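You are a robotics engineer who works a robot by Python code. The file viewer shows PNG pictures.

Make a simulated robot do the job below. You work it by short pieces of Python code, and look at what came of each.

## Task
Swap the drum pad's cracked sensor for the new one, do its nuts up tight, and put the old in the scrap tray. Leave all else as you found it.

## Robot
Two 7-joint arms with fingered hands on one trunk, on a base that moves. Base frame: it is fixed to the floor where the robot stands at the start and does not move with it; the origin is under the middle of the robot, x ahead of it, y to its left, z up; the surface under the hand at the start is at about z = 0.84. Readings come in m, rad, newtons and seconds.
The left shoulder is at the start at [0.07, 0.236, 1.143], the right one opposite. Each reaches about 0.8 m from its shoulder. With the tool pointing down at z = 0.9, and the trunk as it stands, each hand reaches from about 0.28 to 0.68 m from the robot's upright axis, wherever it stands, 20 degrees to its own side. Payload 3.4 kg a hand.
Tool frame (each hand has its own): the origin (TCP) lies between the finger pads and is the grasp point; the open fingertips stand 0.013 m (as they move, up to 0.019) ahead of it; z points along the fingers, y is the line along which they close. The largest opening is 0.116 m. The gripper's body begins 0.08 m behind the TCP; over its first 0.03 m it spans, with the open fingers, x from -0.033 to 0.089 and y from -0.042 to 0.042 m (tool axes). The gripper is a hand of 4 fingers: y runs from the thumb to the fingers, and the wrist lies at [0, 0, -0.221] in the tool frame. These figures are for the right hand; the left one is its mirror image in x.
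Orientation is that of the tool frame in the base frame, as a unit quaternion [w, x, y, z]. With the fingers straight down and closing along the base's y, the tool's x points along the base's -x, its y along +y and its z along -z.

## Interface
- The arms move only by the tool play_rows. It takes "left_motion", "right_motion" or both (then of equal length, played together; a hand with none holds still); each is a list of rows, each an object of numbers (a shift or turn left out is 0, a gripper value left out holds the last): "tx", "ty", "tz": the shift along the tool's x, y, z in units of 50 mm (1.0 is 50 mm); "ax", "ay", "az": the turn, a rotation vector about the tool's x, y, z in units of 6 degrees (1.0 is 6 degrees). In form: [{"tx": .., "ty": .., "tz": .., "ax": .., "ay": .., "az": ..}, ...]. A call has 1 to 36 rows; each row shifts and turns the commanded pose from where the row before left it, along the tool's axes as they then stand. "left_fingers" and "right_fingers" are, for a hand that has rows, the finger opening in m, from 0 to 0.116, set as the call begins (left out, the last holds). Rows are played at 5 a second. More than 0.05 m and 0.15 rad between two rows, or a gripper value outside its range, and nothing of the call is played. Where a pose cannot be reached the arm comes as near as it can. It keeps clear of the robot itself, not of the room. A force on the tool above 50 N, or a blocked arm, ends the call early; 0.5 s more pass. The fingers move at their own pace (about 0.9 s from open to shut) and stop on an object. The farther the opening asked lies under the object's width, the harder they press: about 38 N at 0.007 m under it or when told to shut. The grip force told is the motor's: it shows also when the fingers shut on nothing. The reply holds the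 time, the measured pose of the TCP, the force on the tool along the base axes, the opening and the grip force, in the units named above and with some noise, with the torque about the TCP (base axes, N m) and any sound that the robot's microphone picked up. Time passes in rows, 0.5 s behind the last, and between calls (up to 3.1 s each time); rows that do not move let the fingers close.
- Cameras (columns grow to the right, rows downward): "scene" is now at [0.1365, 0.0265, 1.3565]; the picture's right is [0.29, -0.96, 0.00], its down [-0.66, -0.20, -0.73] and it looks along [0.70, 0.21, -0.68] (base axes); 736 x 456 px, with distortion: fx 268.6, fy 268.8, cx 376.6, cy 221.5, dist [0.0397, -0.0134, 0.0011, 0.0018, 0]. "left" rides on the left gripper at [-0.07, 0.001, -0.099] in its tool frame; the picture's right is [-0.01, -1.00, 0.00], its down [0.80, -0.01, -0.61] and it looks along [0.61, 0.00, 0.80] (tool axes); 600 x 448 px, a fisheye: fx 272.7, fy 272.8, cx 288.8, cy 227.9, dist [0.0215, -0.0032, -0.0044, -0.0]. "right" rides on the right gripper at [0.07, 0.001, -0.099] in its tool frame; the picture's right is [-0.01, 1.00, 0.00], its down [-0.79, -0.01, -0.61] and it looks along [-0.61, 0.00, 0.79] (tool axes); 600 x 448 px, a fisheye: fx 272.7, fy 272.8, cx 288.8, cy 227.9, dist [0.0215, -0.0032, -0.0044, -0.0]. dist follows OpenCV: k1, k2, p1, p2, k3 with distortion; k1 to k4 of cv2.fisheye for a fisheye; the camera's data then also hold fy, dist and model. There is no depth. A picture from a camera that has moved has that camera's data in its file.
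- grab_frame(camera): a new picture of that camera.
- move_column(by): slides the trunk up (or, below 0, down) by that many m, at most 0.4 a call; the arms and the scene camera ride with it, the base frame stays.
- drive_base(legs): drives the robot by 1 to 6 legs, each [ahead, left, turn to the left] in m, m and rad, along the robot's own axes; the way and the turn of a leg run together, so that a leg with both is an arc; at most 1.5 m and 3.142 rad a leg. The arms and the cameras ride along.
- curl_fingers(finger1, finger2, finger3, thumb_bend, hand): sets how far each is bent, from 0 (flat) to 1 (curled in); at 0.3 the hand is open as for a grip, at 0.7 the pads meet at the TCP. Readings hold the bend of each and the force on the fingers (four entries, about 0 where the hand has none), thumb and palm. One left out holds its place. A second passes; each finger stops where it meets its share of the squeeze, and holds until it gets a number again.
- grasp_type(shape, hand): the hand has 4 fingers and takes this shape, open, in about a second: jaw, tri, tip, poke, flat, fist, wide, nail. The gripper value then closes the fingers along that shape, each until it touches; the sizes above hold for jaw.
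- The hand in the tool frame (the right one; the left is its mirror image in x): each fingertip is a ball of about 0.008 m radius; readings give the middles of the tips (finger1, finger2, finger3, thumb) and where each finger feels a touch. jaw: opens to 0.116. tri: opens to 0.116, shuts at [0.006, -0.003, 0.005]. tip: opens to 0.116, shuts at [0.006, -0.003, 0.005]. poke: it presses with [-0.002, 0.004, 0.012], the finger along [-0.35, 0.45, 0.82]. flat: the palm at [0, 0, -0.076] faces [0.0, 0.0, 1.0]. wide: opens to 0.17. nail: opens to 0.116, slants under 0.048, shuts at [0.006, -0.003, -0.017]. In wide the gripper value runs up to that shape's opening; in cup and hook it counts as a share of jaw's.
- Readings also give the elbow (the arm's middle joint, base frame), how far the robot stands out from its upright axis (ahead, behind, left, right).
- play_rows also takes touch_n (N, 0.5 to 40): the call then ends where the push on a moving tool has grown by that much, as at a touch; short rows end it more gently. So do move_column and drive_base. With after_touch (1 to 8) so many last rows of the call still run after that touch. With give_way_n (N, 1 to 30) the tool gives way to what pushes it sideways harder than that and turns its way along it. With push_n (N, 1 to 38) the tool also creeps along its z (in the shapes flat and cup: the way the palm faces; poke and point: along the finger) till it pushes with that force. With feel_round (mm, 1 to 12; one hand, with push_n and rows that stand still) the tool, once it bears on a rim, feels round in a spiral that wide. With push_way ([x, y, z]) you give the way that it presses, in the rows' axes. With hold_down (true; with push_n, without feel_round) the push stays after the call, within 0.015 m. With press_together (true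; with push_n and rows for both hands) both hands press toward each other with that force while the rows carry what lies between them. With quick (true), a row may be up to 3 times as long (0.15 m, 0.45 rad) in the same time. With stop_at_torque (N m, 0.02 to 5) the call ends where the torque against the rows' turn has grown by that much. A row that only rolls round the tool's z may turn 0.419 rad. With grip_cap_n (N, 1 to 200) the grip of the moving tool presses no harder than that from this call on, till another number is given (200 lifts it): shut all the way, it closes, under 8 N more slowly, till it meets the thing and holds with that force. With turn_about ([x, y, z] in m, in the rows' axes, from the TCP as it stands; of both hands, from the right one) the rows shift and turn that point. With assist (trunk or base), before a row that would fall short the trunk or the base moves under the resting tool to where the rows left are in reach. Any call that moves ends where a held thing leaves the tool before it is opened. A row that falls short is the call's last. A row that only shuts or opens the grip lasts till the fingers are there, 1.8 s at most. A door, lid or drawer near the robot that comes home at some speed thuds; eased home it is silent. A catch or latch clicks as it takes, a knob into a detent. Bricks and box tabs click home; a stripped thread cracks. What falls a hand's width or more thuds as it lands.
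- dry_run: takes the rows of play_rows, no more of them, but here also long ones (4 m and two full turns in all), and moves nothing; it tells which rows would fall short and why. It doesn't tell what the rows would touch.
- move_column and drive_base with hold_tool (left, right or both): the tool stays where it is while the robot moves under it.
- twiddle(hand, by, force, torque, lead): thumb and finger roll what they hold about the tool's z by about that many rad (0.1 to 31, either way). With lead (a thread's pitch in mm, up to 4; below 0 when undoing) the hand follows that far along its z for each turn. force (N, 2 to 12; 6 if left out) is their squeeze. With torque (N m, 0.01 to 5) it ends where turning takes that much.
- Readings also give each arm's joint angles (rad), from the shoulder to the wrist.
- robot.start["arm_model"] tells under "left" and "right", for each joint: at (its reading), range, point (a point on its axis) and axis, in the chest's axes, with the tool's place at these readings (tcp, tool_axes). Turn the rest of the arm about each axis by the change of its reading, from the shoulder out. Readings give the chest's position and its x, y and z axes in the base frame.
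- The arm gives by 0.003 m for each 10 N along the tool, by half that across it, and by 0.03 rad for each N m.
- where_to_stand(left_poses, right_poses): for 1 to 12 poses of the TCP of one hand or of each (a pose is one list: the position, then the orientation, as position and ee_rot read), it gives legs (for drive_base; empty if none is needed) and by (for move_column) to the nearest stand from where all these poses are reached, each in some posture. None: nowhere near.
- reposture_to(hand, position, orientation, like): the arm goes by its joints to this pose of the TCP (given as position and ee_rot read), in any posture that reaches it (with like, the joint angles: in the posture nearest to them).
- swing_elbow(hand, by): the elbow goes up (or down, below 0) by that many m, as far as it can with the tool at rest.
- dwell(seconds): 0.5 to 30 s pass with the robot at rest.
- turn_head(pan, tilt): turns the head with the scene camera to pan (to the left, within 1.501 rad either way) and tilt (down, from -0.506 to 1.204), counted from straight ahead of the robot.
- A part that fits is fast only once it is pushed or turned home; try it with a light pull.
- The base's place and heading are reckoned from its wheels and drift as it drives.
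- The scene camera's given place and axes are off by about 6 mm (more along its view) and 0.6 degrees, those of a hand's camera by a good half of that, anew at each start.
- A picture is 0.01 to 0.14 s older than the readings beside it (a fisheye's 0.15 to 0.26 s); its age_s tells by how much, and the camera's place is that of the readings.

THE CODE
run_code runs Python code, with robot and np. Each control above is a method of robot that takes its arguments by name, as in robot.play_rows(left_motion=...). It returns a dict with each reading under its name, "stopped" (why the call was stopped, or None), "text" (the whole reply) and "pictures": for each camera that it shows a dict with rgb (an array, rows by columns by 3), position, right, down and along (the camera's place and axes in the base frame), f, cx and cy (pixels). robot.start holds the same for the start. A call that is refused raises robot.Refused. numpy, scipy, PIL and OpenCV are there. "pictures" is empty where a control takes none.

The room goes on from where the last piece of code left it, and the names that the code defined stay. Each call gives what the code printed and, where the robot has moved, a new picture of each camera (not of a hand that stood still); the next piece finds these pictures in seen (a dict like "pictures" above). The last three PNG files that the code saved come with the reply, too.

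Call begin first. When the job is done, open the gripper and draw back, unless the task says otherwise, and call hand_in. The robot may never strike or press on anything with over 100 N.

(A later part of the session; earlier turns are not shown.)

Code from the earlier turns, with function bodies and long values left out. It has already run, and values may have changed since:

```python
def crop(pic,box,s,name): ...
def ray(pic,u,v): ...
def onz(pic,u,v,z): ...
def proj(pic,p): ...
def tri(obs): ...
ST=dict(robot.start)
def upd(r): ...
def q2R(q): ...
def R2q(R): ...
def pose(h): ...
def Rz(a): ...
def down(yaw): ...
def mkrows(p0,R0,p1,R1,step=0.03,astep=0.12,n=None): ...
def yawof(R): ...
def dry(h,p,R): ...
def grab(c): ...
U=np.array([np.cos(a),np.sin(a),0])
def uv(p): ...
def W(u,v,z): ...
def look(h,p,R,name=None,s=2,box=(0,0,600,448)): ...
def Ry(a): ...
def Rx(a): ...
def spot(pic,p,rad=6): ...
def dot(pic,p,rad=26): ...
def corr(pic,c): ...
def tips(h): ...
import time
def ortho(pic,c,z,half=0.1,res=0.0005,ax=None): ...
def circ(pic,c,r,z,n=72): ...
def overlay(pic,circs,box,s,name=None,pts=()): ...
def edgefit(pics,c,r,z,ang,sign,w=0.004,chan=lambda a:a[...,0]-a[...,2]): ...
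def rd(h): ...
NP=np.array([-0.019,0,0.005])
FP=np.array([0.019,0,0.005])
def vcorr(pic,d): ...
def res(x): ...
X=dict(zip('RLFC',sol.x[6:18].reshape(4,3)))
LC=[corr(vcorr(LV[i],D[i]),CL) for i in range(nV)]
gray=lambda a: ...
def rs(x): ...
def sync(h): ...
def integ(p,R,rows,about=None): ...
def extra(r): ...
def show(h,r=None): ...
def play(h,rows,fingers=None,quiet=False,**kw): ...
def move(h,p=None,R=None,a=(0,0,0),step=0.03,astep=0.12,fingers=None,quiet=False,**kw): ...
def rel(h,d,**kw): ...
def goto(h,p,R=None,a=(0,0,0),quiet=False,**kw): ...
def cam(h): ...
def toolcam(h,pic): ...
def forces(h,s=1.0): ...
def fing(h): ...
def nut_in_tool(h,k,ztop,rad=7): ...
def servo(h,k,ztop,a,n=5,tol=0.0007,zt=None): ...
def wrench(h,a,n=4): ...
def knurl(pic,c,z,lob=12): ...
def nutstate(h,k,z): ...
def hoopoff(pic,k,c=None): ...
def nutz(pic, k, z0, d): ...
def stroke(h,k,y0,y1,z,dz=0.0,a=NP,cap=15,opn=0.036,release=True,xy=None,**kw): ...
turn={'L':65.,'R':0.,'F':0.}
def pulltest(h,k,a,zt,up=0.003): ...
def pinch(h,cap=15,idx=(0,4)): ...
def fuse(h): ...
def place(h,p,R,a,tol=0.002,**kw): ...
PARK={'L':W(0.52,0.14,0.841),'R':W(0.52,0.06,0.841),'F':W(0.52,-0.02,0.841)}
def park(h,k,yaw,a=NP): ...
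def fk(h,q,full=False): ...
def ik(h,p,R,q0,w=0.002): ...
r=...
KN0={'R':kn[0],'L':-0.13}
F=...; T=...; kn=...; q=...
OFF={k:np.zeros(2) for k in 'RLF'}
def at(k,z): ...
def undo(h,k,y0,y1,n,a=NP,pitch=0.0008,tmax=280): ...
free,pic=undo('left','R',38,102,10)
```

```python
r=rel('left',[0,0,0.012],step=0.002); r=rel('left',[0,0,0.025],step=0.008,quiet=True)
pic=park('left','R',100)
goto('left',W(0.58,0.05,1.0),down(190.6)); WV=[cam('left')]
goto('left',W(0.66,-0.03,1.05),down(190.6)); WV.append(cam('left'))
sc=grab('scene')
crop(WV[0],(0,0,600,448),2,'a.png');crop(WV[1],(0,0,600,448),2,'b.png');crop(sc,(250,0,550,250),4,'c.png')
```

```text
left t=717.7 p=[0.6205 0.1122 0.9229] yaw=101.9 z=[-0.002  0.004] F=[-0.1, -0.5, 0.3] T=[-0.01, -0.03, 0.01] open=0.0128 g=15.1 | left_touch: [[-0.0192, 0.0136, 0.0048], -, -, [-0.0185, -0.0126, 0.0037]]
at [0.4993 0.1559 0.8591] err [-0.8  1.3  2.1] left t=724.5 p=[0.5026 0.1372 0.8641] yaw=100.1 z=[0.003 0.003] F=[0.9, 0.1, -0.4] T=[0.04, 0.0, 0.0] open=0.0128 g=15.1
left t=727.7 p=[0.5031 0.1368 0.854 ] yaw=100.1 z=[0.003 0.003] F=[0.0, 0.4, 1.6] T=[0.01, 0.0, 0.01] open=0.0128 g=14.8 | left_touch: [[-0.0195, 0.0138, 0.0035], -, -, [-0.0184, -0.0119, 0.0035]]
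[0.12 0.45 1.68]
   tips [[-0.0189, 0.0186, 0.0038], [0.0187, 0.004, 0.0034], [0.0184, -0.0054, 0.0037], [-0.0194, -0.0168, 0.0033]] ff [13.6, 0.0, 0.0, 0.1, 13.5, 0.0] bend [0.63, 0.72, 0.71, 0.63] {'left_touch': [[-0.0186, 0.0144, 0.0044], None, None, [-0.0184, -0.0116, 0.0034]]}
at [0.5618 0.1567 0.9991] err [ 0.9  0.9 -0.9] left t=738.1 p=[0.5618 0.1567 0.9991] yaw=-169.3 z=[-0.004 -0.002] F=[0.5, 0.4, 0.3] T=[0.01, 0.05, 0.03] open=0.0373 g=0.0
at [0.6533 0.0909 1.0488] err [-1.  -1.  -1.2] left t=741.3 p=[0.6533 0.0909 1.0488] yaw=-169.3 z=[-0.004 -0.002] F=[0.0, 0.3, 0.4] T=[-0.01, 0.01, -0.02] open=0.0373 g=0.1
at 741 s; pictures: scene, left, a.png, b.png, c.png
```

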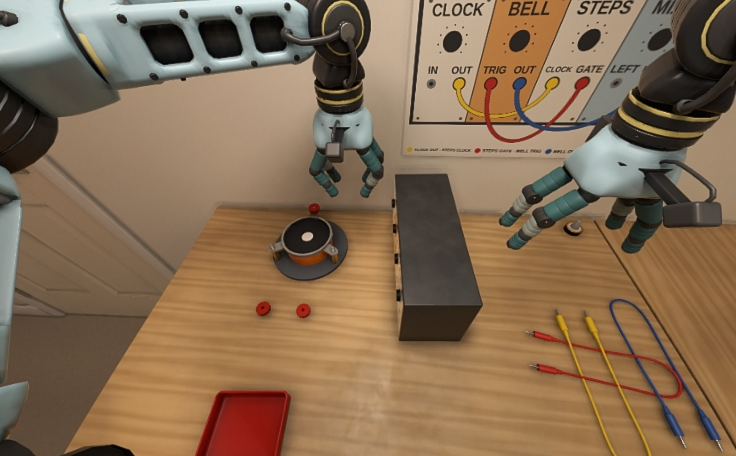

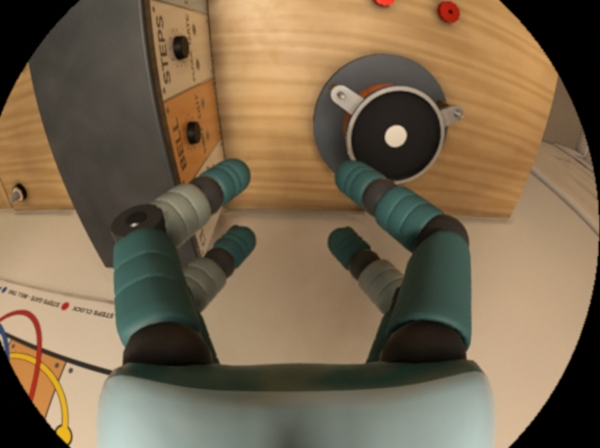

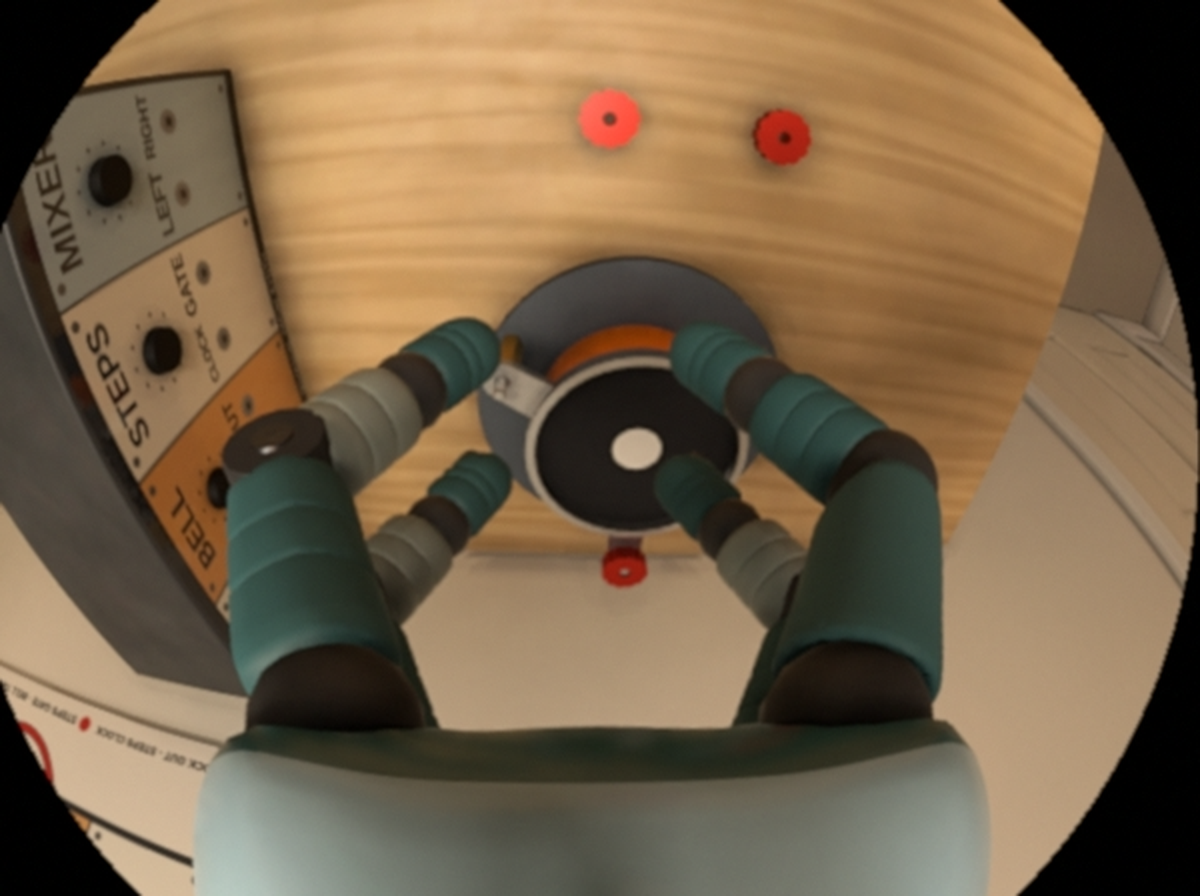

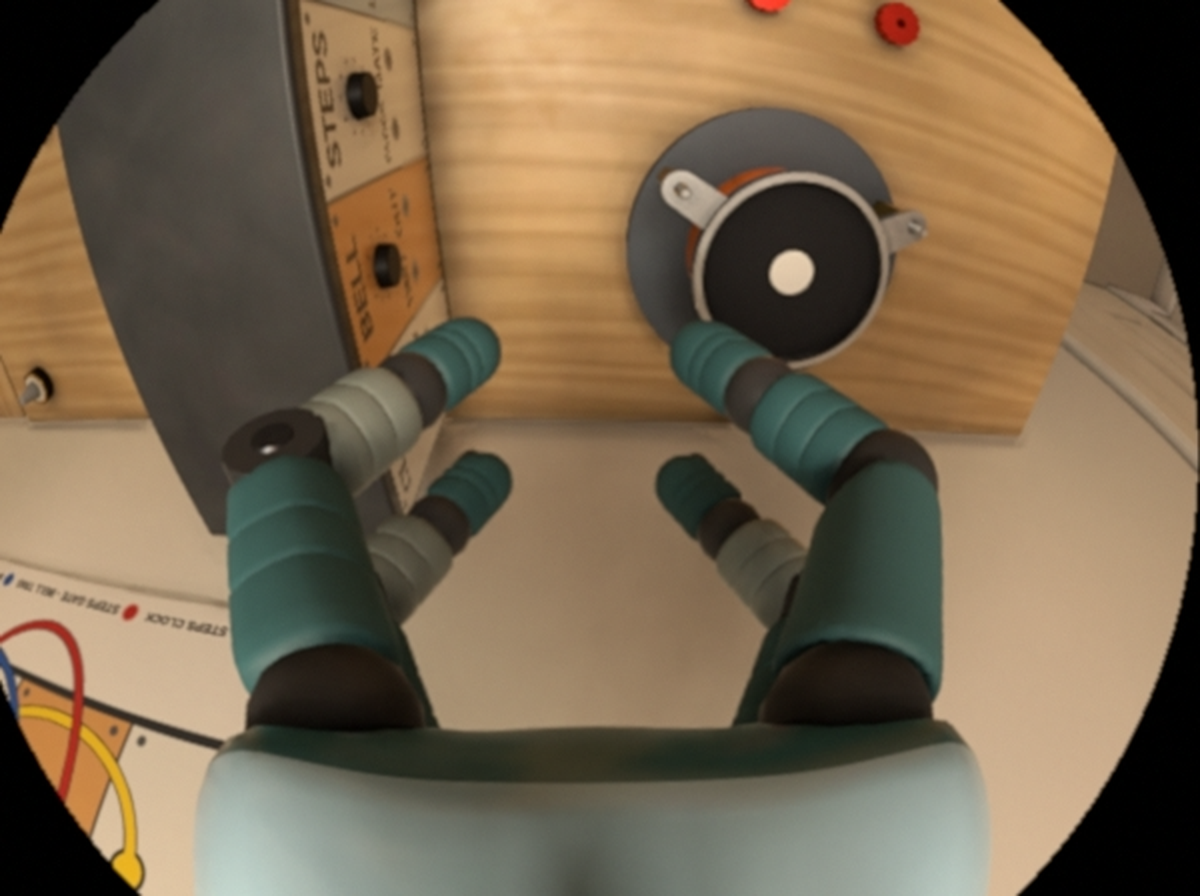

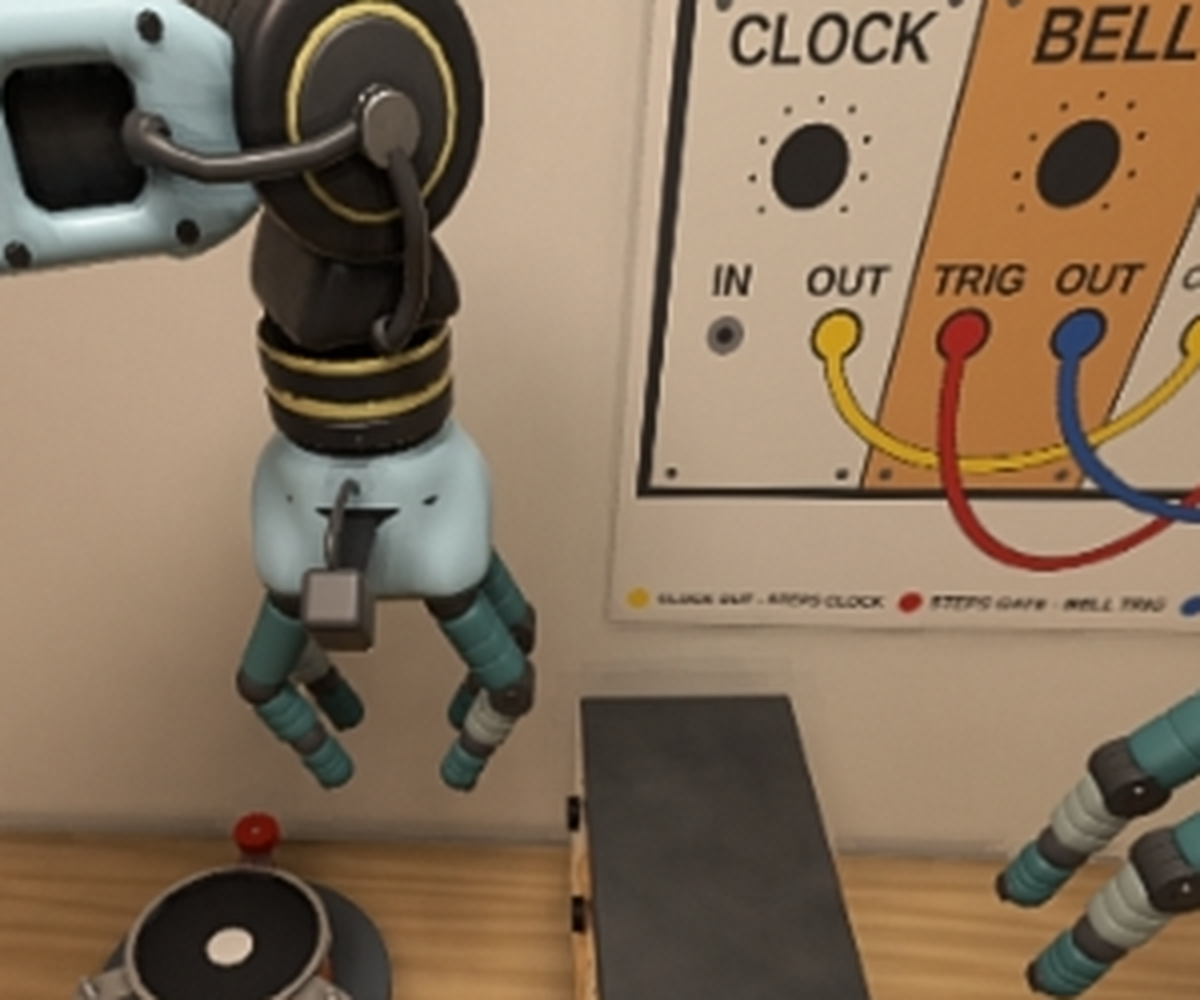

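```python
p,e=tri([(WV[0],42.3,361.3),(WV[1],64.8,305.8)]); print(uv(p),e)
p,e=tri([(WV[0],42.3,361.3),(WV[1],64.8,305.8),(sc,250+910/4-.4,602/4-.4)]); print(uv(p),e)
p,e=tri([(LC[1],59.8,368.3),(sc,250+637/4-.4,598/4-.4)]); print(uv(p),e)
goto('left',W(0.60,-0.03,1.02),down(100.6))
upd(robot.turn_head(pan=0.15,tilt=0.5)); sc=grab('scene'); p,R=pose('left')
pts=[p+R@np.array([x,0,z]) for x in np.arange(-0.1,0.101,0.02) for z in np.arange(-0.28,0.01,0.04)]
overlay(sc,[],np.array([240,60,500,360]),3.5,'a.png',pts=pts);
upd(robot.turn_head(pan=0.05,tilt=0.85));
```

```text
[ 0.793 -0.276  1.027] [0.0003, 0.0003]
[ 0.793 -0.274  1.029] [0.0025, 0.0018, 0.0043]
[ 0.794 -0.136  1.029] [0.0022, 0.0022]
at [0.5963 0.0826 1.0208] err [1.  1.7 0.8] left t=745.9 p=[0.5963 0.0826 1.0208] yaw=100.5 z=[ 0.002 -0.001] F=[0.2, 0.2, 0.4] T=[-0.01, -0.03, 0.0] open=0.0373 g=0.0
at 748 s; pictures: scene, left, a.png
```

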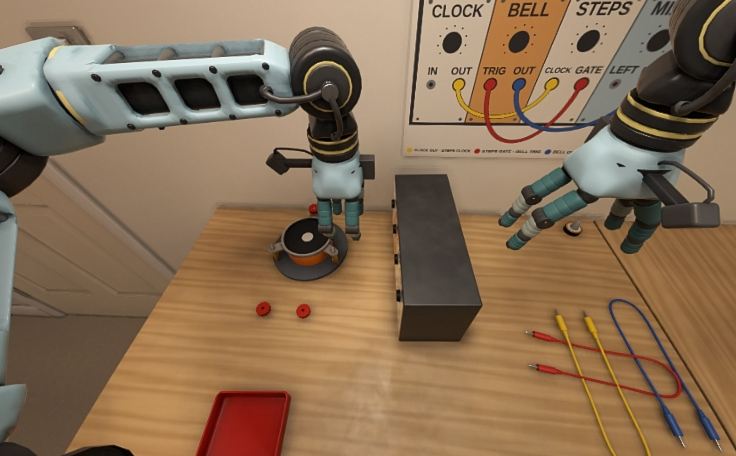

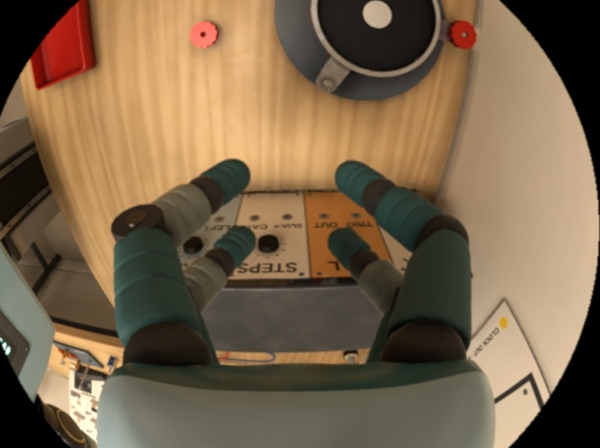

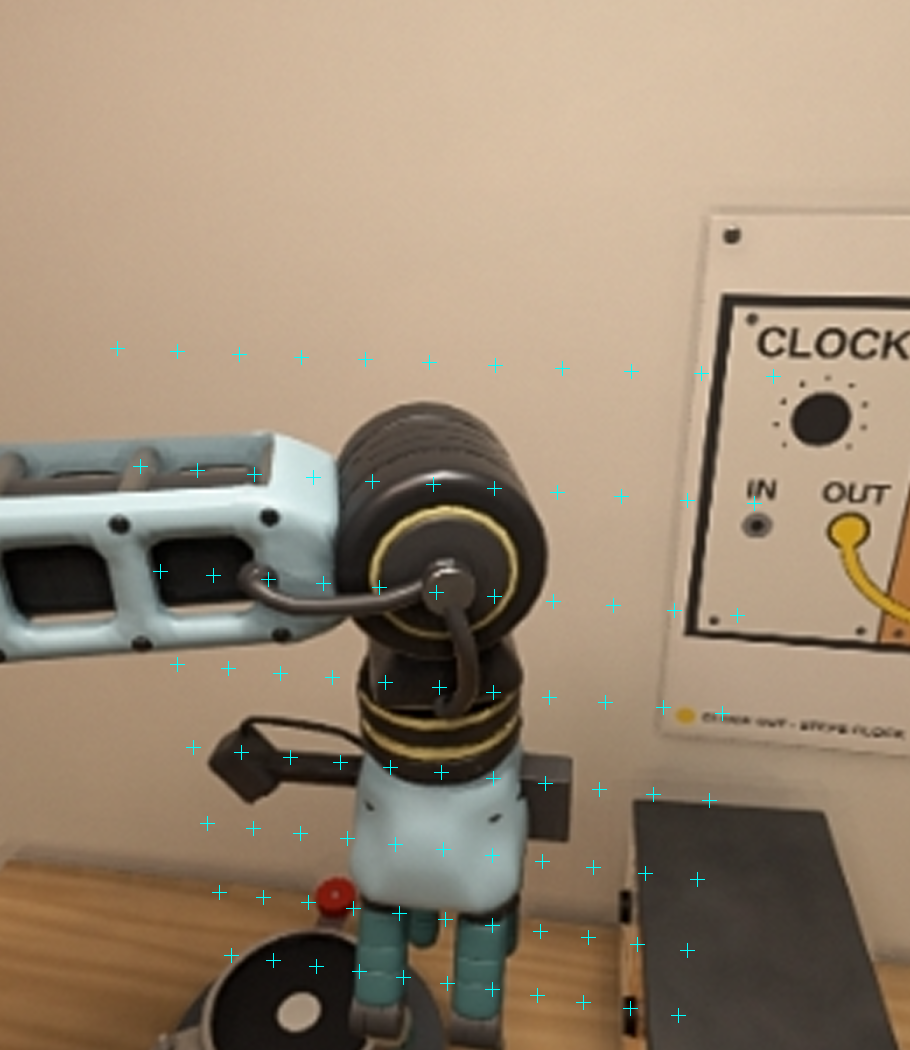

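```python
def curl(h,**k): return upd(robot.curl_fingers(hand=h,**k))
goto('left',W(0.62,0.075,0.98),down(190))
curl('left',finger1=0.05,thumb_bend=0.05,finger2=0.57,finger3=0.57); r=curl('left',finger1=0.05,thumb_bend=0.05); ST.pop('left_touch',None); fing('left')
goto('left',at('F',0.95)-0.03*U,down(190),a=FP,touch_n=4)
goto('left',at('F',0.93),down(190),a=FP,touch_n=4)
print(nut_in_tool('left','F',0.9021)[0]); pic=cam('left'); print(hoopoff(pic,'F'),nutstate('left','F',0.9021)[0]-X['F'],ST['left_joint angles'],ST['stands out'])
overlay(pic,[(X['F'],0.0127,0.903)],np.array([170,100,420,320]),4,'a.png');
```

```text
at [0.5958 0.1907 0.9793] err [ 0.2  2.9 -0.7] left t=753.4 p=[0.5958 0.1907 0.9793] yaw=-170.2 z=[ 0.    -0.002] F=[-0.5, 0.7, 0.5] T=[0.02, -0.03, 0.0] open=0.0373 g=0.1
   tips [[-0.0188, 0.0795, -0.0029], [0.0192, 0.0285, 0.0051], [0.0194, -0.028, 0.0036], [-0.019, -0.0879, -0.0082]] ff [0.0, 0.0, 0.0, 0.1, 0.0, 0.1] bend [0.15, 0.56, 0.56, 0.02] {}
at [0.6862 0.2054 0.9513] err [0.  0.2 1.3] left t=761.7 p=[0.6675 0.2022 0.9563] yaw=-170.4 z=[-0.002 -0.002] F=[-0.4, 0.4, 0.1] T=[0.02, 0.0, -0.02] open=0.1652 g=0.1
at [0.7165 0.2113 0.93  ] err [0.9 0.6 0. ] left t=765.3 p=[0.6978 0.2081 0.935 ] yaw=-170.4 z=[0. 0.] F=[-0.6, 0.7, 0.3] T=[-0.03, -0.01, -0.01] open=0.1652 g=0.1
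[ 1.84688277e-02 -8.08202225e-05  3.29000000e-02]
[0.00031595 0.00190898] [3.18612866e-04 5.44437979e-04 8.23393520e-06] [1.854, 0.578, -1.955, 1.421, -1.299, 1.388, 2.327] [0.594, 0.263, 0.438, 0.535]
at 765 s; pictures: scene, left, a.png
```

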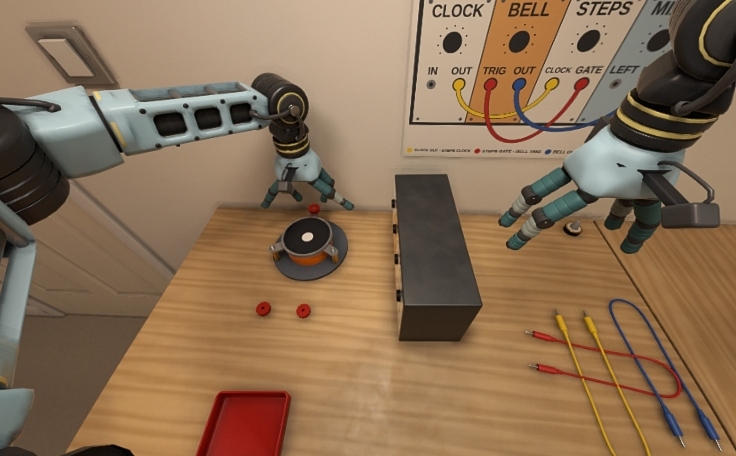

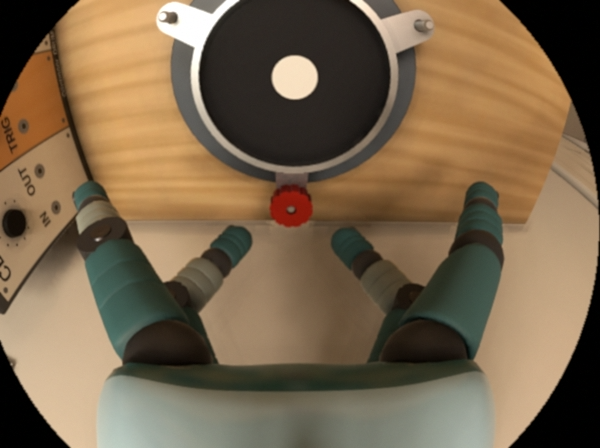

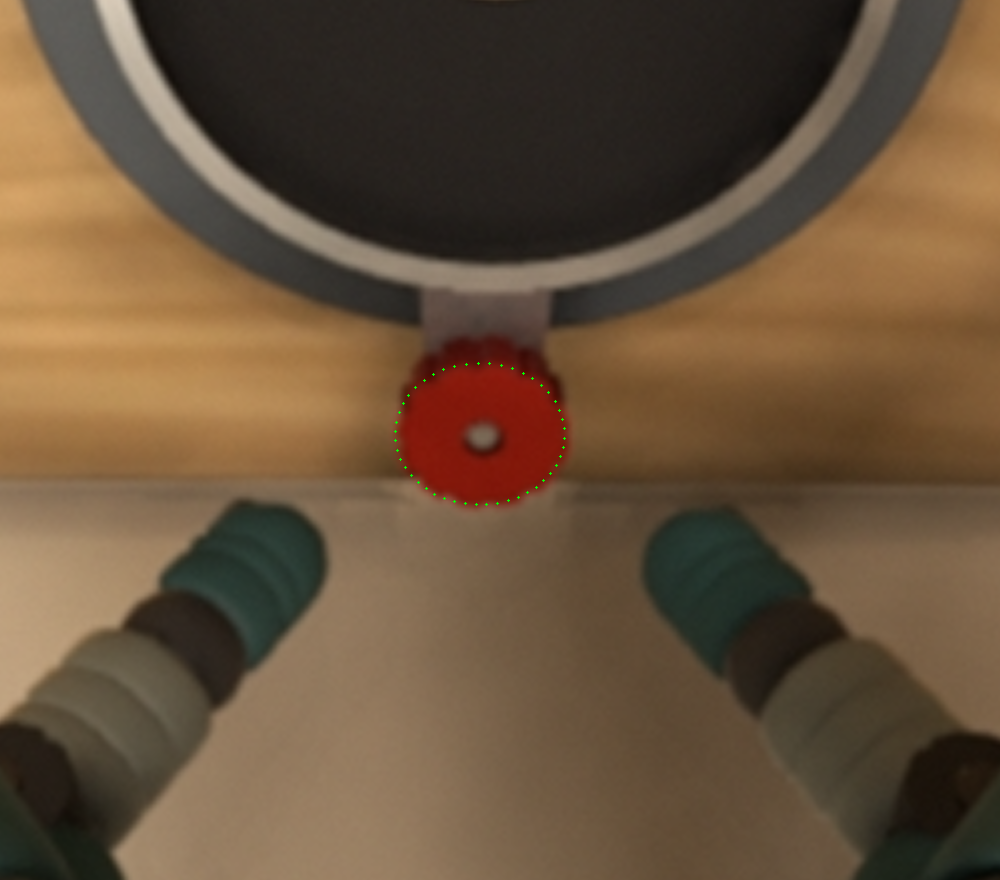

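```python
OFF['F']=np.array([0.0004,0.0008])
for y in (220,160):
    goto('left',at('F',0.912),down(y),a=FP,touch_n=4,step=0.01); print(ST['stands out'],ST['left_joint angles'])
print(place('left',at('F',0.898),down(160),FP)); print(nut_in_tool('left','F',0.9021)[0])
r=curl('left',finger2=0.75,finger3=0.75); fing('left'); print(forces('left')); fing('left');show('left')
pic=cam('left'); crop(pic,(170,100,420,320),4,'a.png')
```

```text
at [0.7172 0.2113 0.9118] err [ 1.1 -0.2 -0.2] left t=767.5 p=[0.7026 0.1991 0.9168] yaw=-140.0 z=[ 0.001 -0.002] F=[0.2, -0.7, -0.6] T=[0.04, 0.02, 0.01] open=0.1652 g=0.1
[0.602, 0.263, 0.43, 0.535] [1.834, 0.543, -1.988, 1.401, -1.297, 1.337, 2.864]
at [0.7165 0.2127 0.9114] err [ 0.4  1.2 -0.6] left t=771.5 p=[0.6986 0.2192 0.9164] yaw=160.2 z=[-0.001 -0.004] F=[0.5, 0.1, 0.0] T=[0.01, -0.02, 0.0] open=0.1652 g=0.1
[0.604, 0.263, 0.442, 0.534] [1.801, 0.595, -1.939, 1.407, -1.339, 1.37, 1.791]
(array([ 0.00080907,  0.00031663, -0.00048689]), array([0.35, 0.  , 0.06]))
[0.01923657 0.0017846  0.00042027]
   tips [[-0.0192, 0.0916, -0.0111], [0.0187, 0.0187, 0.0035], [0.0185, -0.0192, 0.0036], [-0.019, -0.0879, -0.0082]] ff [0.0, 3.9, 3.0, 0.0, 0.1, 0.0] bend [0.0, 0.62, 0.63, 0.02] {'left_touch': [None, [0.0193, 0.0125, 0.0043], [0.0177, -0.0116, 0.004], None]}
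[ 0.07 -0.9   0.32]
   tips [[-0.0192, 0.0916, -0.0111], [0.0187, 0.0187, 0.0035], [0.0199, -0.0176, 0.0031], [-0.019, -0.0879, -0.0082]] ff [0.0, 4.6, 3.7, 0.0, 0.0, 0.0] bend [0.0, 0.62, 0.63, 0.02] {'left_touch': [None, [0.0185, 0.013, 0.0041], [0.0169, -0.013, 0.0039], None]}
left t=775.0 p=[0.699  0.218  0.9026] yaw=160.2 z=[-0.    -0.002] F=[0.6, -1.7, 0.1] T=[0.02, -0.02, -0.06] open=0.1652 g=4.2
at 775 s; pictures: scene, left, a.png
```

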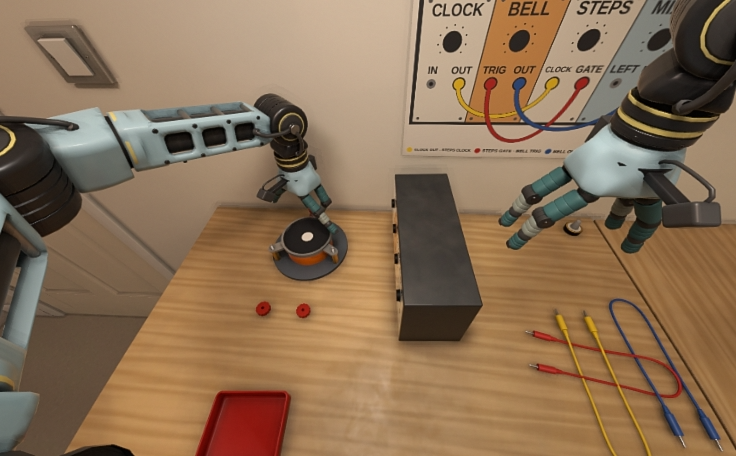

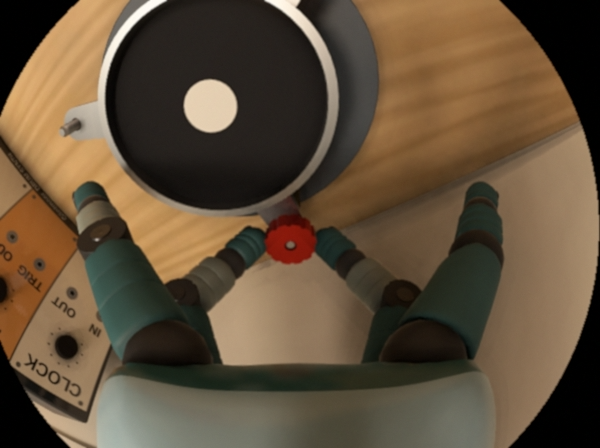

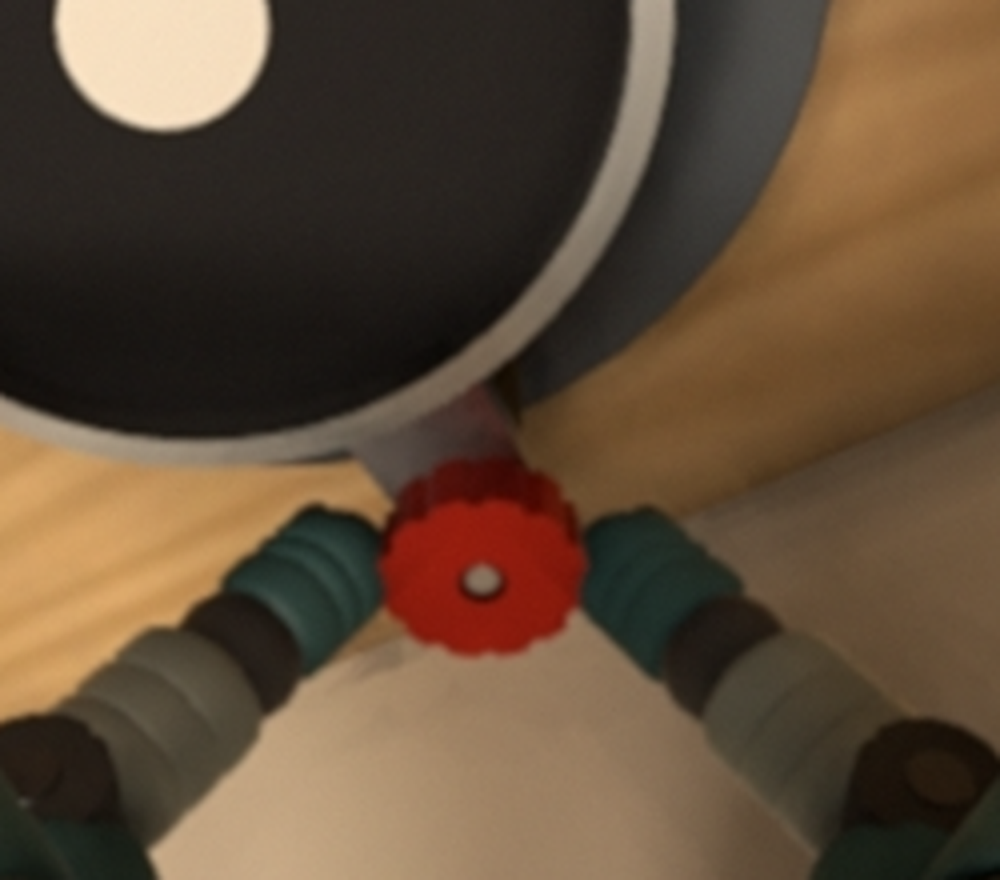

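```python
r=curl('left',finger2=0.9,finger3=0.9); rd('left'); print(ST['left_finger forces'])
play('left',[{}]*2,grip_cap_n=40,quiet=True); print(ST['left_finger forces'])
r=curl('left',finger2=0.9,finger3=0.9); rd('left'); print(ST['left_finger forces']); fing('left')
F,T=wrench('left',FP,6); q,kn,pic=nutstate('left','F',0.9021); KN0['F']=kn[0]; print(F.round(1),T.round(3),kn[0])
for i in range(6):
    d=2 if i<4 else 6
    play('left',[dict(az=-d/6)],turn_about=FP.tolist(),quiet=True); turn['F']+=d
    F,T=wrench('left',FP,6); q,kn,pic=nutstate('left','F',0.9021); print(round(yawof(pose('left')[1]),1),F.round(1),T.round(3),q.round(4),round(kn[0],1),ST['left_finger forces'])
```

```text
[0.0, 4.4, 4.8, 0.0, 0.1, 0.0]
[0.0, 4.4, 4.7, 0.0, 0.0, 0.0]
[0.0, 9.2, 9.7, 0.1, 0.1, 0.0]
   tips [[-0.0193, 0.0887, -0.009], [0.0192, 0.0181, 0.0053], [0.0191, -0.0167, 0.0053], [-0.019, -0.0879, -0.0082]] ff [0.0, 9.2, 9.7, 0.1, 0.1, 0.0] bend [0.03, 0.62, 0.64, 0.02] {'left_touch': [None, [0.0174, 0.0139, 0.0054], [0.0184, -0.0123, 0.0045], None]}
[0.9 0.  2.4] [-0.005 -0.004 -0.02 ] -0.8719032
162.1 [2.7 0.6 2.1] [-0.014  0.006 -0.046] [0.7168 0.2099 0.9021] -0.4 [0.0, 8.9, 10.6, 0.0, 0.0, 0.0]
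163.7 [ 1.5 -0.1  1.9] [-0.013  0.012 -0.051] [0.7161 0.2114 0.9021] -0.1 [0.0, 8.6, 9.6, 0.0, 0.1, 0.0]
166.0 [ 3.2 -0.7  1.9] [-0.026  0.014 -0.045] [0.716  0.2095 0.9021] 2.6 [0.0, 9.4, 10.1, 0.1, 0.0, 0.1]
167.8 [ 3.1 -0.1  0.3] [-0.022 -0.003 -0.056] [0.7162 0.2106 0.9021] 4.1 [0.0, 8.7, 9.9, 0.1, 0.1, 0.0]
174.2 [ 3.   0.2 -0.4] [-0.018 -0.008 -0.052] [0.7153 0.2108 0.9021] 10.9 [0.0, 8.7, 9.8, 0.0, 0.0, 0.0]
-179.8 [2.8 1.8 0.3] [-0.008  0.008 -0.028] [0.7165 0.2103 0.9021] -12.5 [0.1, 8.4, 10.5, 0.0, 0.0, 0.0]
at 804 s; pictures: scene, left
```

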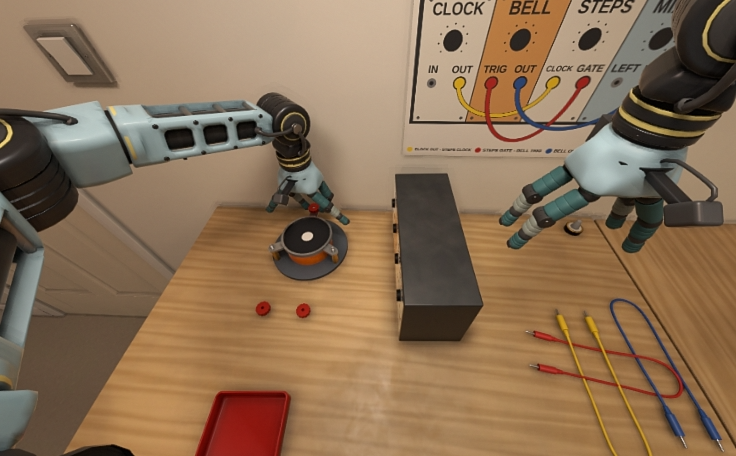

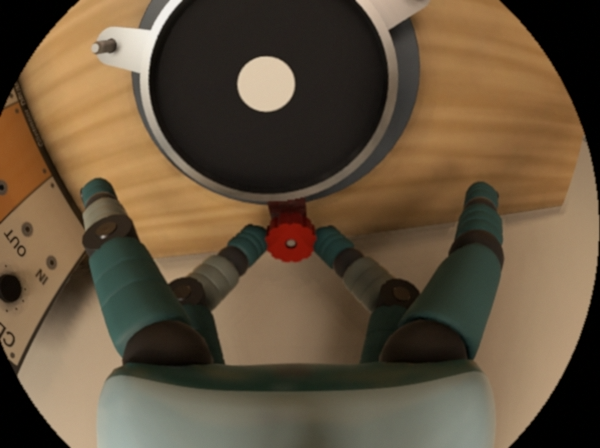

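```python
MODE={'m':'far'}
def pinch(h,cap=15):
    if MODE['m']=='far':
        r=curl(h,finger2=0.85,finger3=0.85); idx=(1,2); need=6
    else:
        r=play(h,[{}]*5,fingers=0.0,grip_cap_n=cap,quiet=True); idx=(0,4); need=0.55*cap
    for i in range(4):
        ff=r[h+'_finger forces']
        if min(ff[idx[0]],ff[idx[1]])>need: return r
        r=play(h,[{}]*2,quiet=True)
    raise RuntimeError('no pinch '+str(ff))
def unpinch(h):
    if MODE['m']=='far':
        r=curl(h,finger2=0.575,finger3=0.575)
        for i in range(3):
            if max(r[h+'_finger forces'])<0.8: break
            r=rd(h)
        return r
    return play(h,[{}]*3,fingers=0.036,quiet=True)
def undo(h,k,y0,y1,n,a=NP,pitch=0.0008,tmax=280):
    t0=time.time()
    for i in range(n):
        zn=0.9024+pitch*turn[k]/360; z=zn-0.0045; dz=pitch*(y1-y0)/360
        e,F0=place(h,at(k,z),down(y0),a)
        pinch(h)
        r=move(h,at(k,z+dz),down(y1),a=a,quiet=True,astep=0.12); turn[k]+=y1-y0; zn+=dz
        if r.get('stopped') or 'short' in r['text']: raise RuntimeError('stopped')
        F,zz,pic=pulltest(h,k,a,zn); up=0.003
        if F[2]>-1.8:
            F,zz,pic=pulltest(h,k,a,zn+0.002,0.002); up+=0.002
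        print(f"{k} turn {turn[k]:.0f} e={(e*1000).round(1)} pull={F.round(1)} up={up} zn={zn:.4f} seen={zz:.4f} pad={(hoopoff(pic,k)*1000).round(1)} out={ST['stands out'][0]} ff={ST[h+'_finger forces']}")
        if F[2]>-1.8: print('FREE?'); return True,pic
        rel(h,[0,0,-up],step=0.003,quiet=True); unpinch(h)
        if time.time()-t0>tmax: break
    return False,pic
unpinch('left'); fing('left')
free,pic=undo('left','F',160,220,10,a=FP)
crop(pic,(170,100,420,320),4,'a.png')
```

```text
tips [[-0.0193, 0.0887, -0.009], [0.0192, 0.0264, 0.0052], [0.0185, -0.0276, 0.0051], [-0.019, -0.0879, -0.0082]] ff [0.0, 0.0, 0.1, 0.0, 0.1, 0.0] bend [0.03, 0.57, 0.57, 0.02] {'left_touch': [None, [0.0175, 0.0131, 0.0062], [0.0168, -0.0125, 0.0044], None]}
F turn 80 e=[1.5 0.6 0.6] pull=[-1.8  1.1 -4.9] up=0.003 zn=0.9026 seen=0.9016 pad=[-0.3  0.8] out=0.599 ff=[0.0, 10.0, 11.9, 0.0, 0.0, 0.0]
F turn 140 e=[ 0.3 -0.7  0.4] pull=[ 2.3  1.1 -4.1] up=0.003 zn=0.9027 seen=0.9023 pad=[1.2 1.4] out=0.599 ff=[0.0, 11.9, 11.2, 0.0, 0.1, 0.1]
F turn 200 e=[ 1.  -0.7 -0. ] pull=[ 2.8  2.  -2.1] up=0.003 zn=0.9028 seen=0.9024 pad=[1.4 1.7] out=0.599 ff=[0.0, 11.6, 11.3, 0.0, 0.0, 0.0]
F turn 260 e=[ 1.6 -0.8  0.2] pull=[-0.4  0.6 -2.3] up=0.003 zn=0.9030 seen=0.9027 pad=[1.5 1.5] out=0.6 ff=[0.0, 11.0, 11.9, 0.0, 0.0, 0.1]
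F turn 320 e=[ 0.1 -0.8 -0.2] pull=[ 1.8  0.7 -3.3] up=0.003 zn=0.9031 seen=0.9027 pad=[0.7 1. ] out=0.599 ff=[0.0, 11.3, 10.9, 0.1, 0.0, 0.0]
F turn 380 e=[ 0.3  0.2 -0.7] pull=[-0.8  0.8 -4.9] up=0.003 zn=0.9032 seen=0.9028 pad=[0.8 2.8] out=0.6 ff=[0.0, 10.6, 11.8, 0.1, 0.0, 0.0]
F turn 440 e=[ 0.  -1.8 -0.6] pull=[-1.2  0.5 -5.8] up=0.003 zn=0.9034 seen=0.9027 pad=[1.3 1.3] out=0.599 ff=[0.1, 10.7, 11.9, 0.0, 0.0, 0.0]
F turn 500 e=[-0.1  0.9 -1. ] pull=[-0.7  2.3 -3.9] up=0.003 zn=0.9035 seen=0.9031 pad=[1.2 1.6] out=0.599 ff=[0.0, 10.3, 12.0, 0.0, 0.0, 0.1]
F turn 560 e=[-1.2  0.4 -0.1] pull=[ 1.5  0.9 -3.6] up=0.003 zn=0.9036 seen=0.9036 pad=[0.4 1.3] out=0.598 ff=[0.1, 11.6, 11.5, 0.0, 0.0, 0.0]
F turn 620 e=[-1.9 -0.7 -1.9] pull=[-2.1  0.6 -5.9] up=0.003 zn=0.9038 seen=0.9033 pad=[0.8 1.3] out=0.599 ff=[0.0, 10.4, 11.8, 0.0, 0.0, 0.0]
at 902 s; pictures: scene, left, a.png
```

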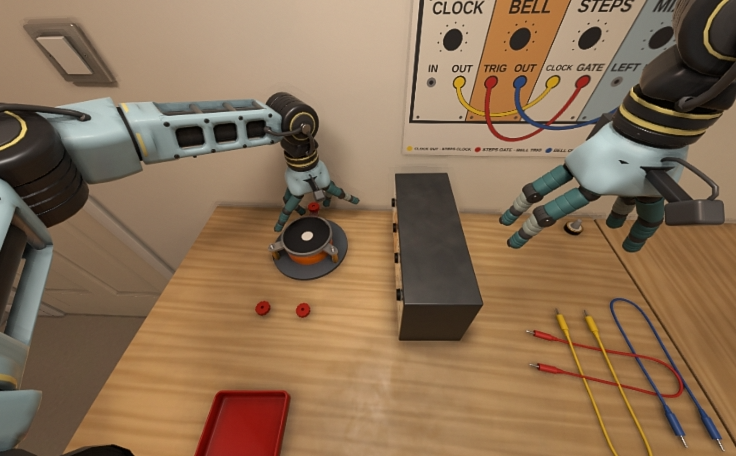

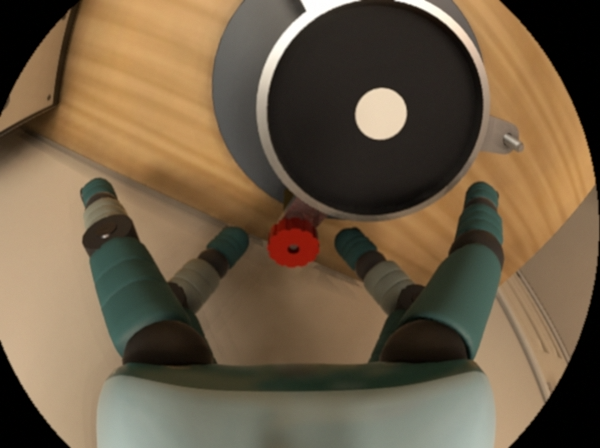

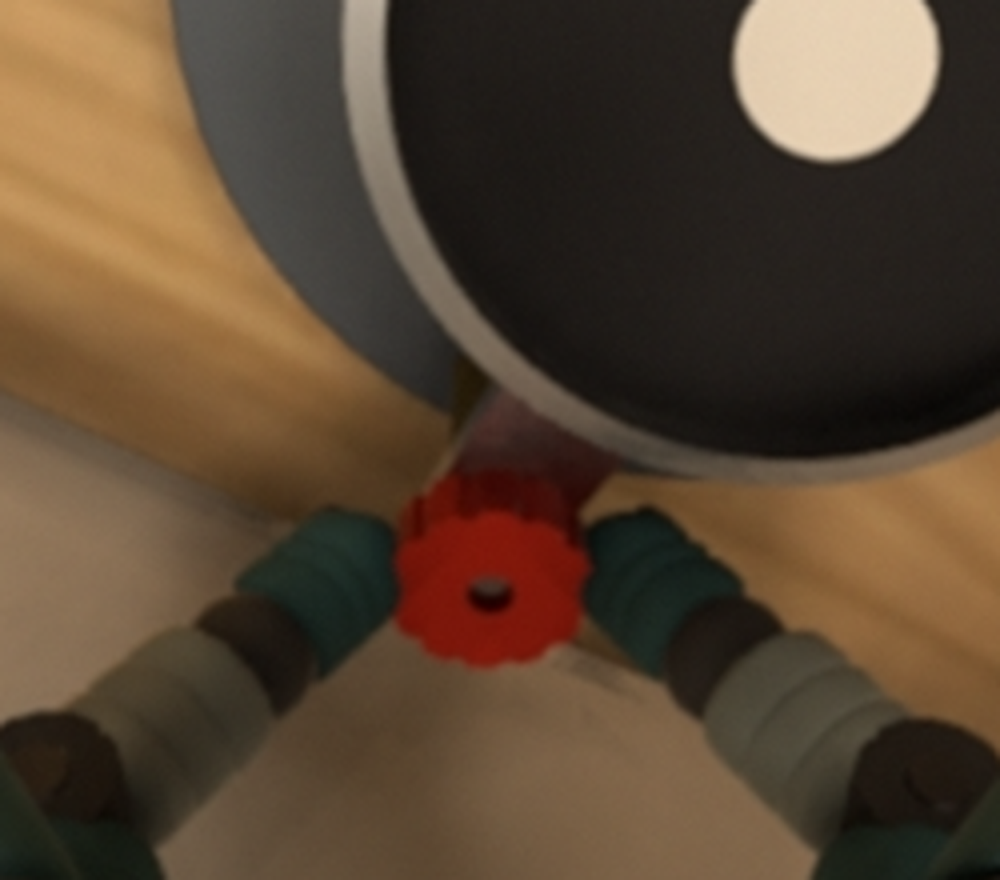

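```python
OFF['F']=np.array([0.0007,0.0013])
free,pic=undo('left','F',160,220,12,a=FP)
crop(pic,(170,100,420,320),4,'a.png')
```

```text
F turn 680 e=[ 0.4 -1.5 -1.4] pull=[-1.8  0.4 -5. ] up=0.003 zn=0.9039 seen=0.9035 pad=[1.2 1.3] out=0.599 ff=[0.0, 10.7, 12.0, 0.1, 0.0, 0.0]
F turn 740 e=[-0.4 -0.4  0.1] pull=[ 1.5 -1.8 -4.1] up=0.003 zn=0.9040 seen=0.9037 pad=[1.2 1.4] out=0.599 ff=[0.1, 12.3, 9.9, 0.0, 0.0, 0.0]
F turn 800 e=[ 0.6  1.  -1.6] pull=[-3.3 -2.3 -3.7] up=0.003 zn=0.9042 seen=0.9038 pad=[-0.3  1.3] out=0.599 ff=[0.0, 11.3, 11.4, 0.0, 0.0, 0.0]
F turn 860 e=[-0.9 -0.9 -0.4] pull=[-3.  -0.1 -2.5] up=0.003 zn=0.9043 seen=0.9046 pad=[1.1 1.9] out=0.6 ff=[0.0, 10.2, 12.0, 0.0, 0.0, 0.1]
F turn 920 e=[-0.5 -1.  -1.9] pull=[-1.8  0.4 -4.3] up=0.003 zn=0.9044 seen=0.9048 pad=[1.1 1.9] out=0.6 ff=[0.0, 10.8, 12.2, 0.0, 0.1, 0.1]
F turn 980 e=[ 0.4 -0.8 -1.3] pull=[-1.6  0.6 -4.4] up=0.003 zn=0.9046 seen=0.9049 pad=[1.7 1.6] out=0.599 ff=[0.0, 10.4, 11.8, 0.0, 0.0, 0.0]
F turn 1040 e=[-0.1  1.  -0.9] pull=[-3.8 -2.  -3.1] up=0.003 zn=0.9047 seen=0.9044 pad=[0.9 0. ] out=0.599 ff=[0.0, 11.1, 11.5, 0.0, 0.0, 0.0]
F turn 1100 e=[ 1.2  0.1 -1.4] pull=[-1.4  1.5 -0.8] up=0.005 zn=0.9048 seen=0.9098 pad=[1.  2.8] out=0.6 ff=[0.1, 10.7, 12.4, 0.1, 0.0, 0.0]
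FREE?
at 984 s; pictures: scene, left, a.png
```

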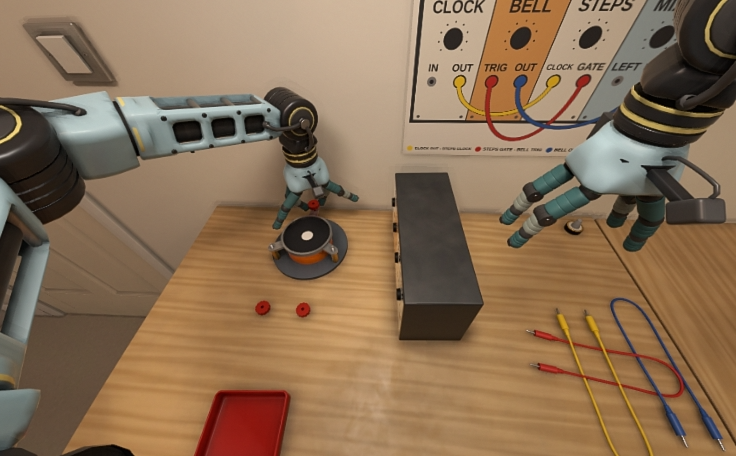

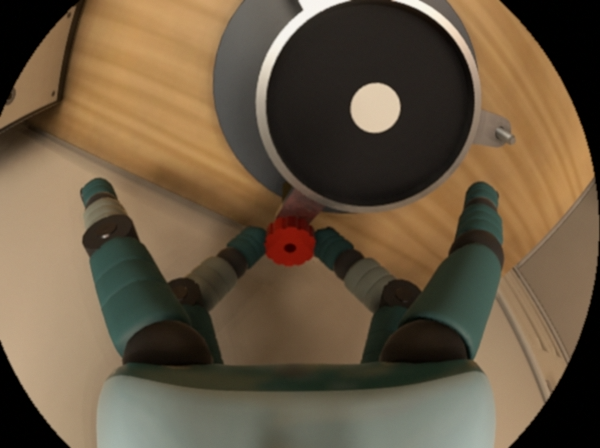

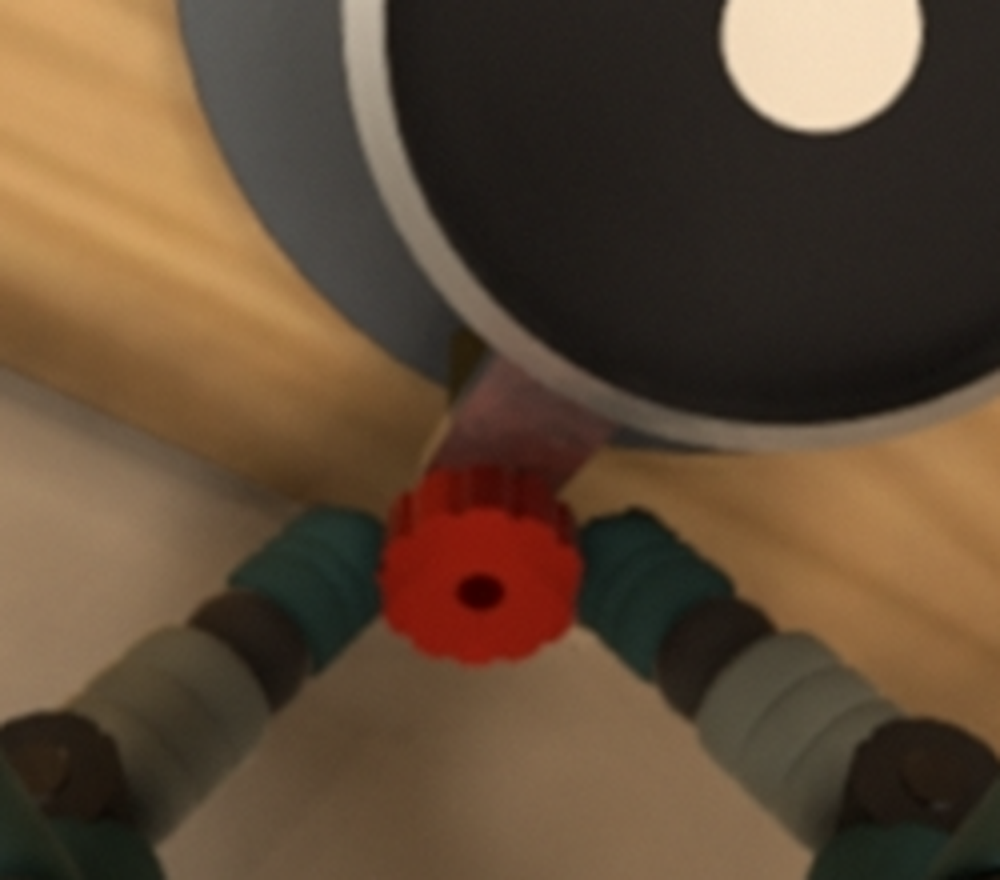

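```python
r=rel('left',[0,0,0.012],step=0.002); r=rel('left',[0,0,0.03],step=0.008,quiet=True)
goto('left',W(0.62,0.06,0.96),down(190),a=FP)
curl('left',finger1=0.4,thumb_bend=0.4); rd('left'); fing('left')
def park(h,k,yaw,a=NP):
    p=PARK[k]
    goto(h,p+[0,0,0.10],down(yaw),a=a,quiet=True)
    goto(h,p+[0,0,0.016],down(yaw),a=a,step=0.015)
    r=move(h,p+[0,0,0.002],a=a,step=0.001,touch_n=2.0,quiet=True)
    print(forces(h)); fing(h)
    unpinch(h); rd(h)
    rel(h,[0,0,0.012],step=0.003,quiet=True); rel(h,[0,0,0.04],quiet=True); rd(h)
    return cam(h)
PARK['F']=W(0.52,-0.015,0.841)
pic=park('left','F',120,FP)
goto('left',W(0.60,0.075,0.97),down(190.6))
upd(robot.grasp_type(shape='jaw',hand='left')); rd('left')
pic=cam('left'); crop(pic,(150,60,450,320),4,'a.png')
```

```text
left t=985.6 p=[0.7026 0.2004 0.9201] yaw=-140.1 z=[0.001 0.003] F=[-0.1, -0.3, -0.6] T=[-0.01, 0.02, 0.0] open=0.1626 g=12.1 | left_touch: [-, [0.0187, 0.0134, 0.0039], [0.0189, -0.0124, 0.0043], -]
at [0.5993 0.1724 0.9587] err [ 0.9 -0.7 -1.3] left t=990.1 p=[0.5806 0.1691 0.9637] yaw=-170.1 z=[-0.     0.002] F=[0.2, 0.6, -0.3] T=[0.0, 0.03, -0.01] open=0.1626 g=11.7
   tips [[-0.0189, 0.0635, 0.0047], [0.0191, 0.0191, 0.0039], [0.0193, -0.0172, 0.0043], [-0.0194, -0.0508, 0.0041]] ff [0.1, 11.5, 11.4, 0.0, 0.0, 0.1] bend [0.32, 0.63, 0.64, 0.41] {'left_touch': [None, [0.0186, 0.0131, 0.0041], [0.0172, -0.0123, 0.0031], None]}
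at [0.5154 0.0822 0.8569] err [ 1.5  1.3 -0.1] left t=999.6 p=[0.5058 0.0986 0.862 ] yaw=120.3 z=[-0.002  0.004] F=[-0.7, -0.4, 0.1] T=[0.02, 0.03, -0.01] open=0.0993 g=11.7
left t=1002.1 p=[0.5048 0.0977 0.8535] yaw=120.3 z=[-0.002  0.004] F=[0.1, 1.1, 1.2] T=[0.0, -0.03, -0.01] open=0.0993 g=12.7 | left_touch: [-, [0.0188, 0.0141, 0.0045], [0.0183, -0.0121, 0.0046], -]
[-0.09  0.56  1.17]
   tips [[-0.0189, 0.0635, 0.0047], [0.0191, 0.0191, 0.0039], [0.0193, -0.0172, 0.0043], [-0.0194, -0.0508, 0.0041]] ff [0.1, 13.6, 12.2, 0.0, 0.0, 0.0] bend [0.32, 0.63, 0.64, 0.41] {'left_touch': [None, [0.0188, 0.0143, 0.0054], [0.0187, -0.0124, 0.004], None]}
at [0.5755 0.1841 0.9693] err [-0.5  0.  -0.7] left t=1013.9 p=[0.5755 0.1841 0.9693] yaw=-169.4 z=[-0.002 -0.   ] F=[-0.6, -0.3, 1.1] T=[0.0, 0.02, -0.01] open=0.0882 g=0.0
at 1015 s; pictures: scene, left, a.png
```

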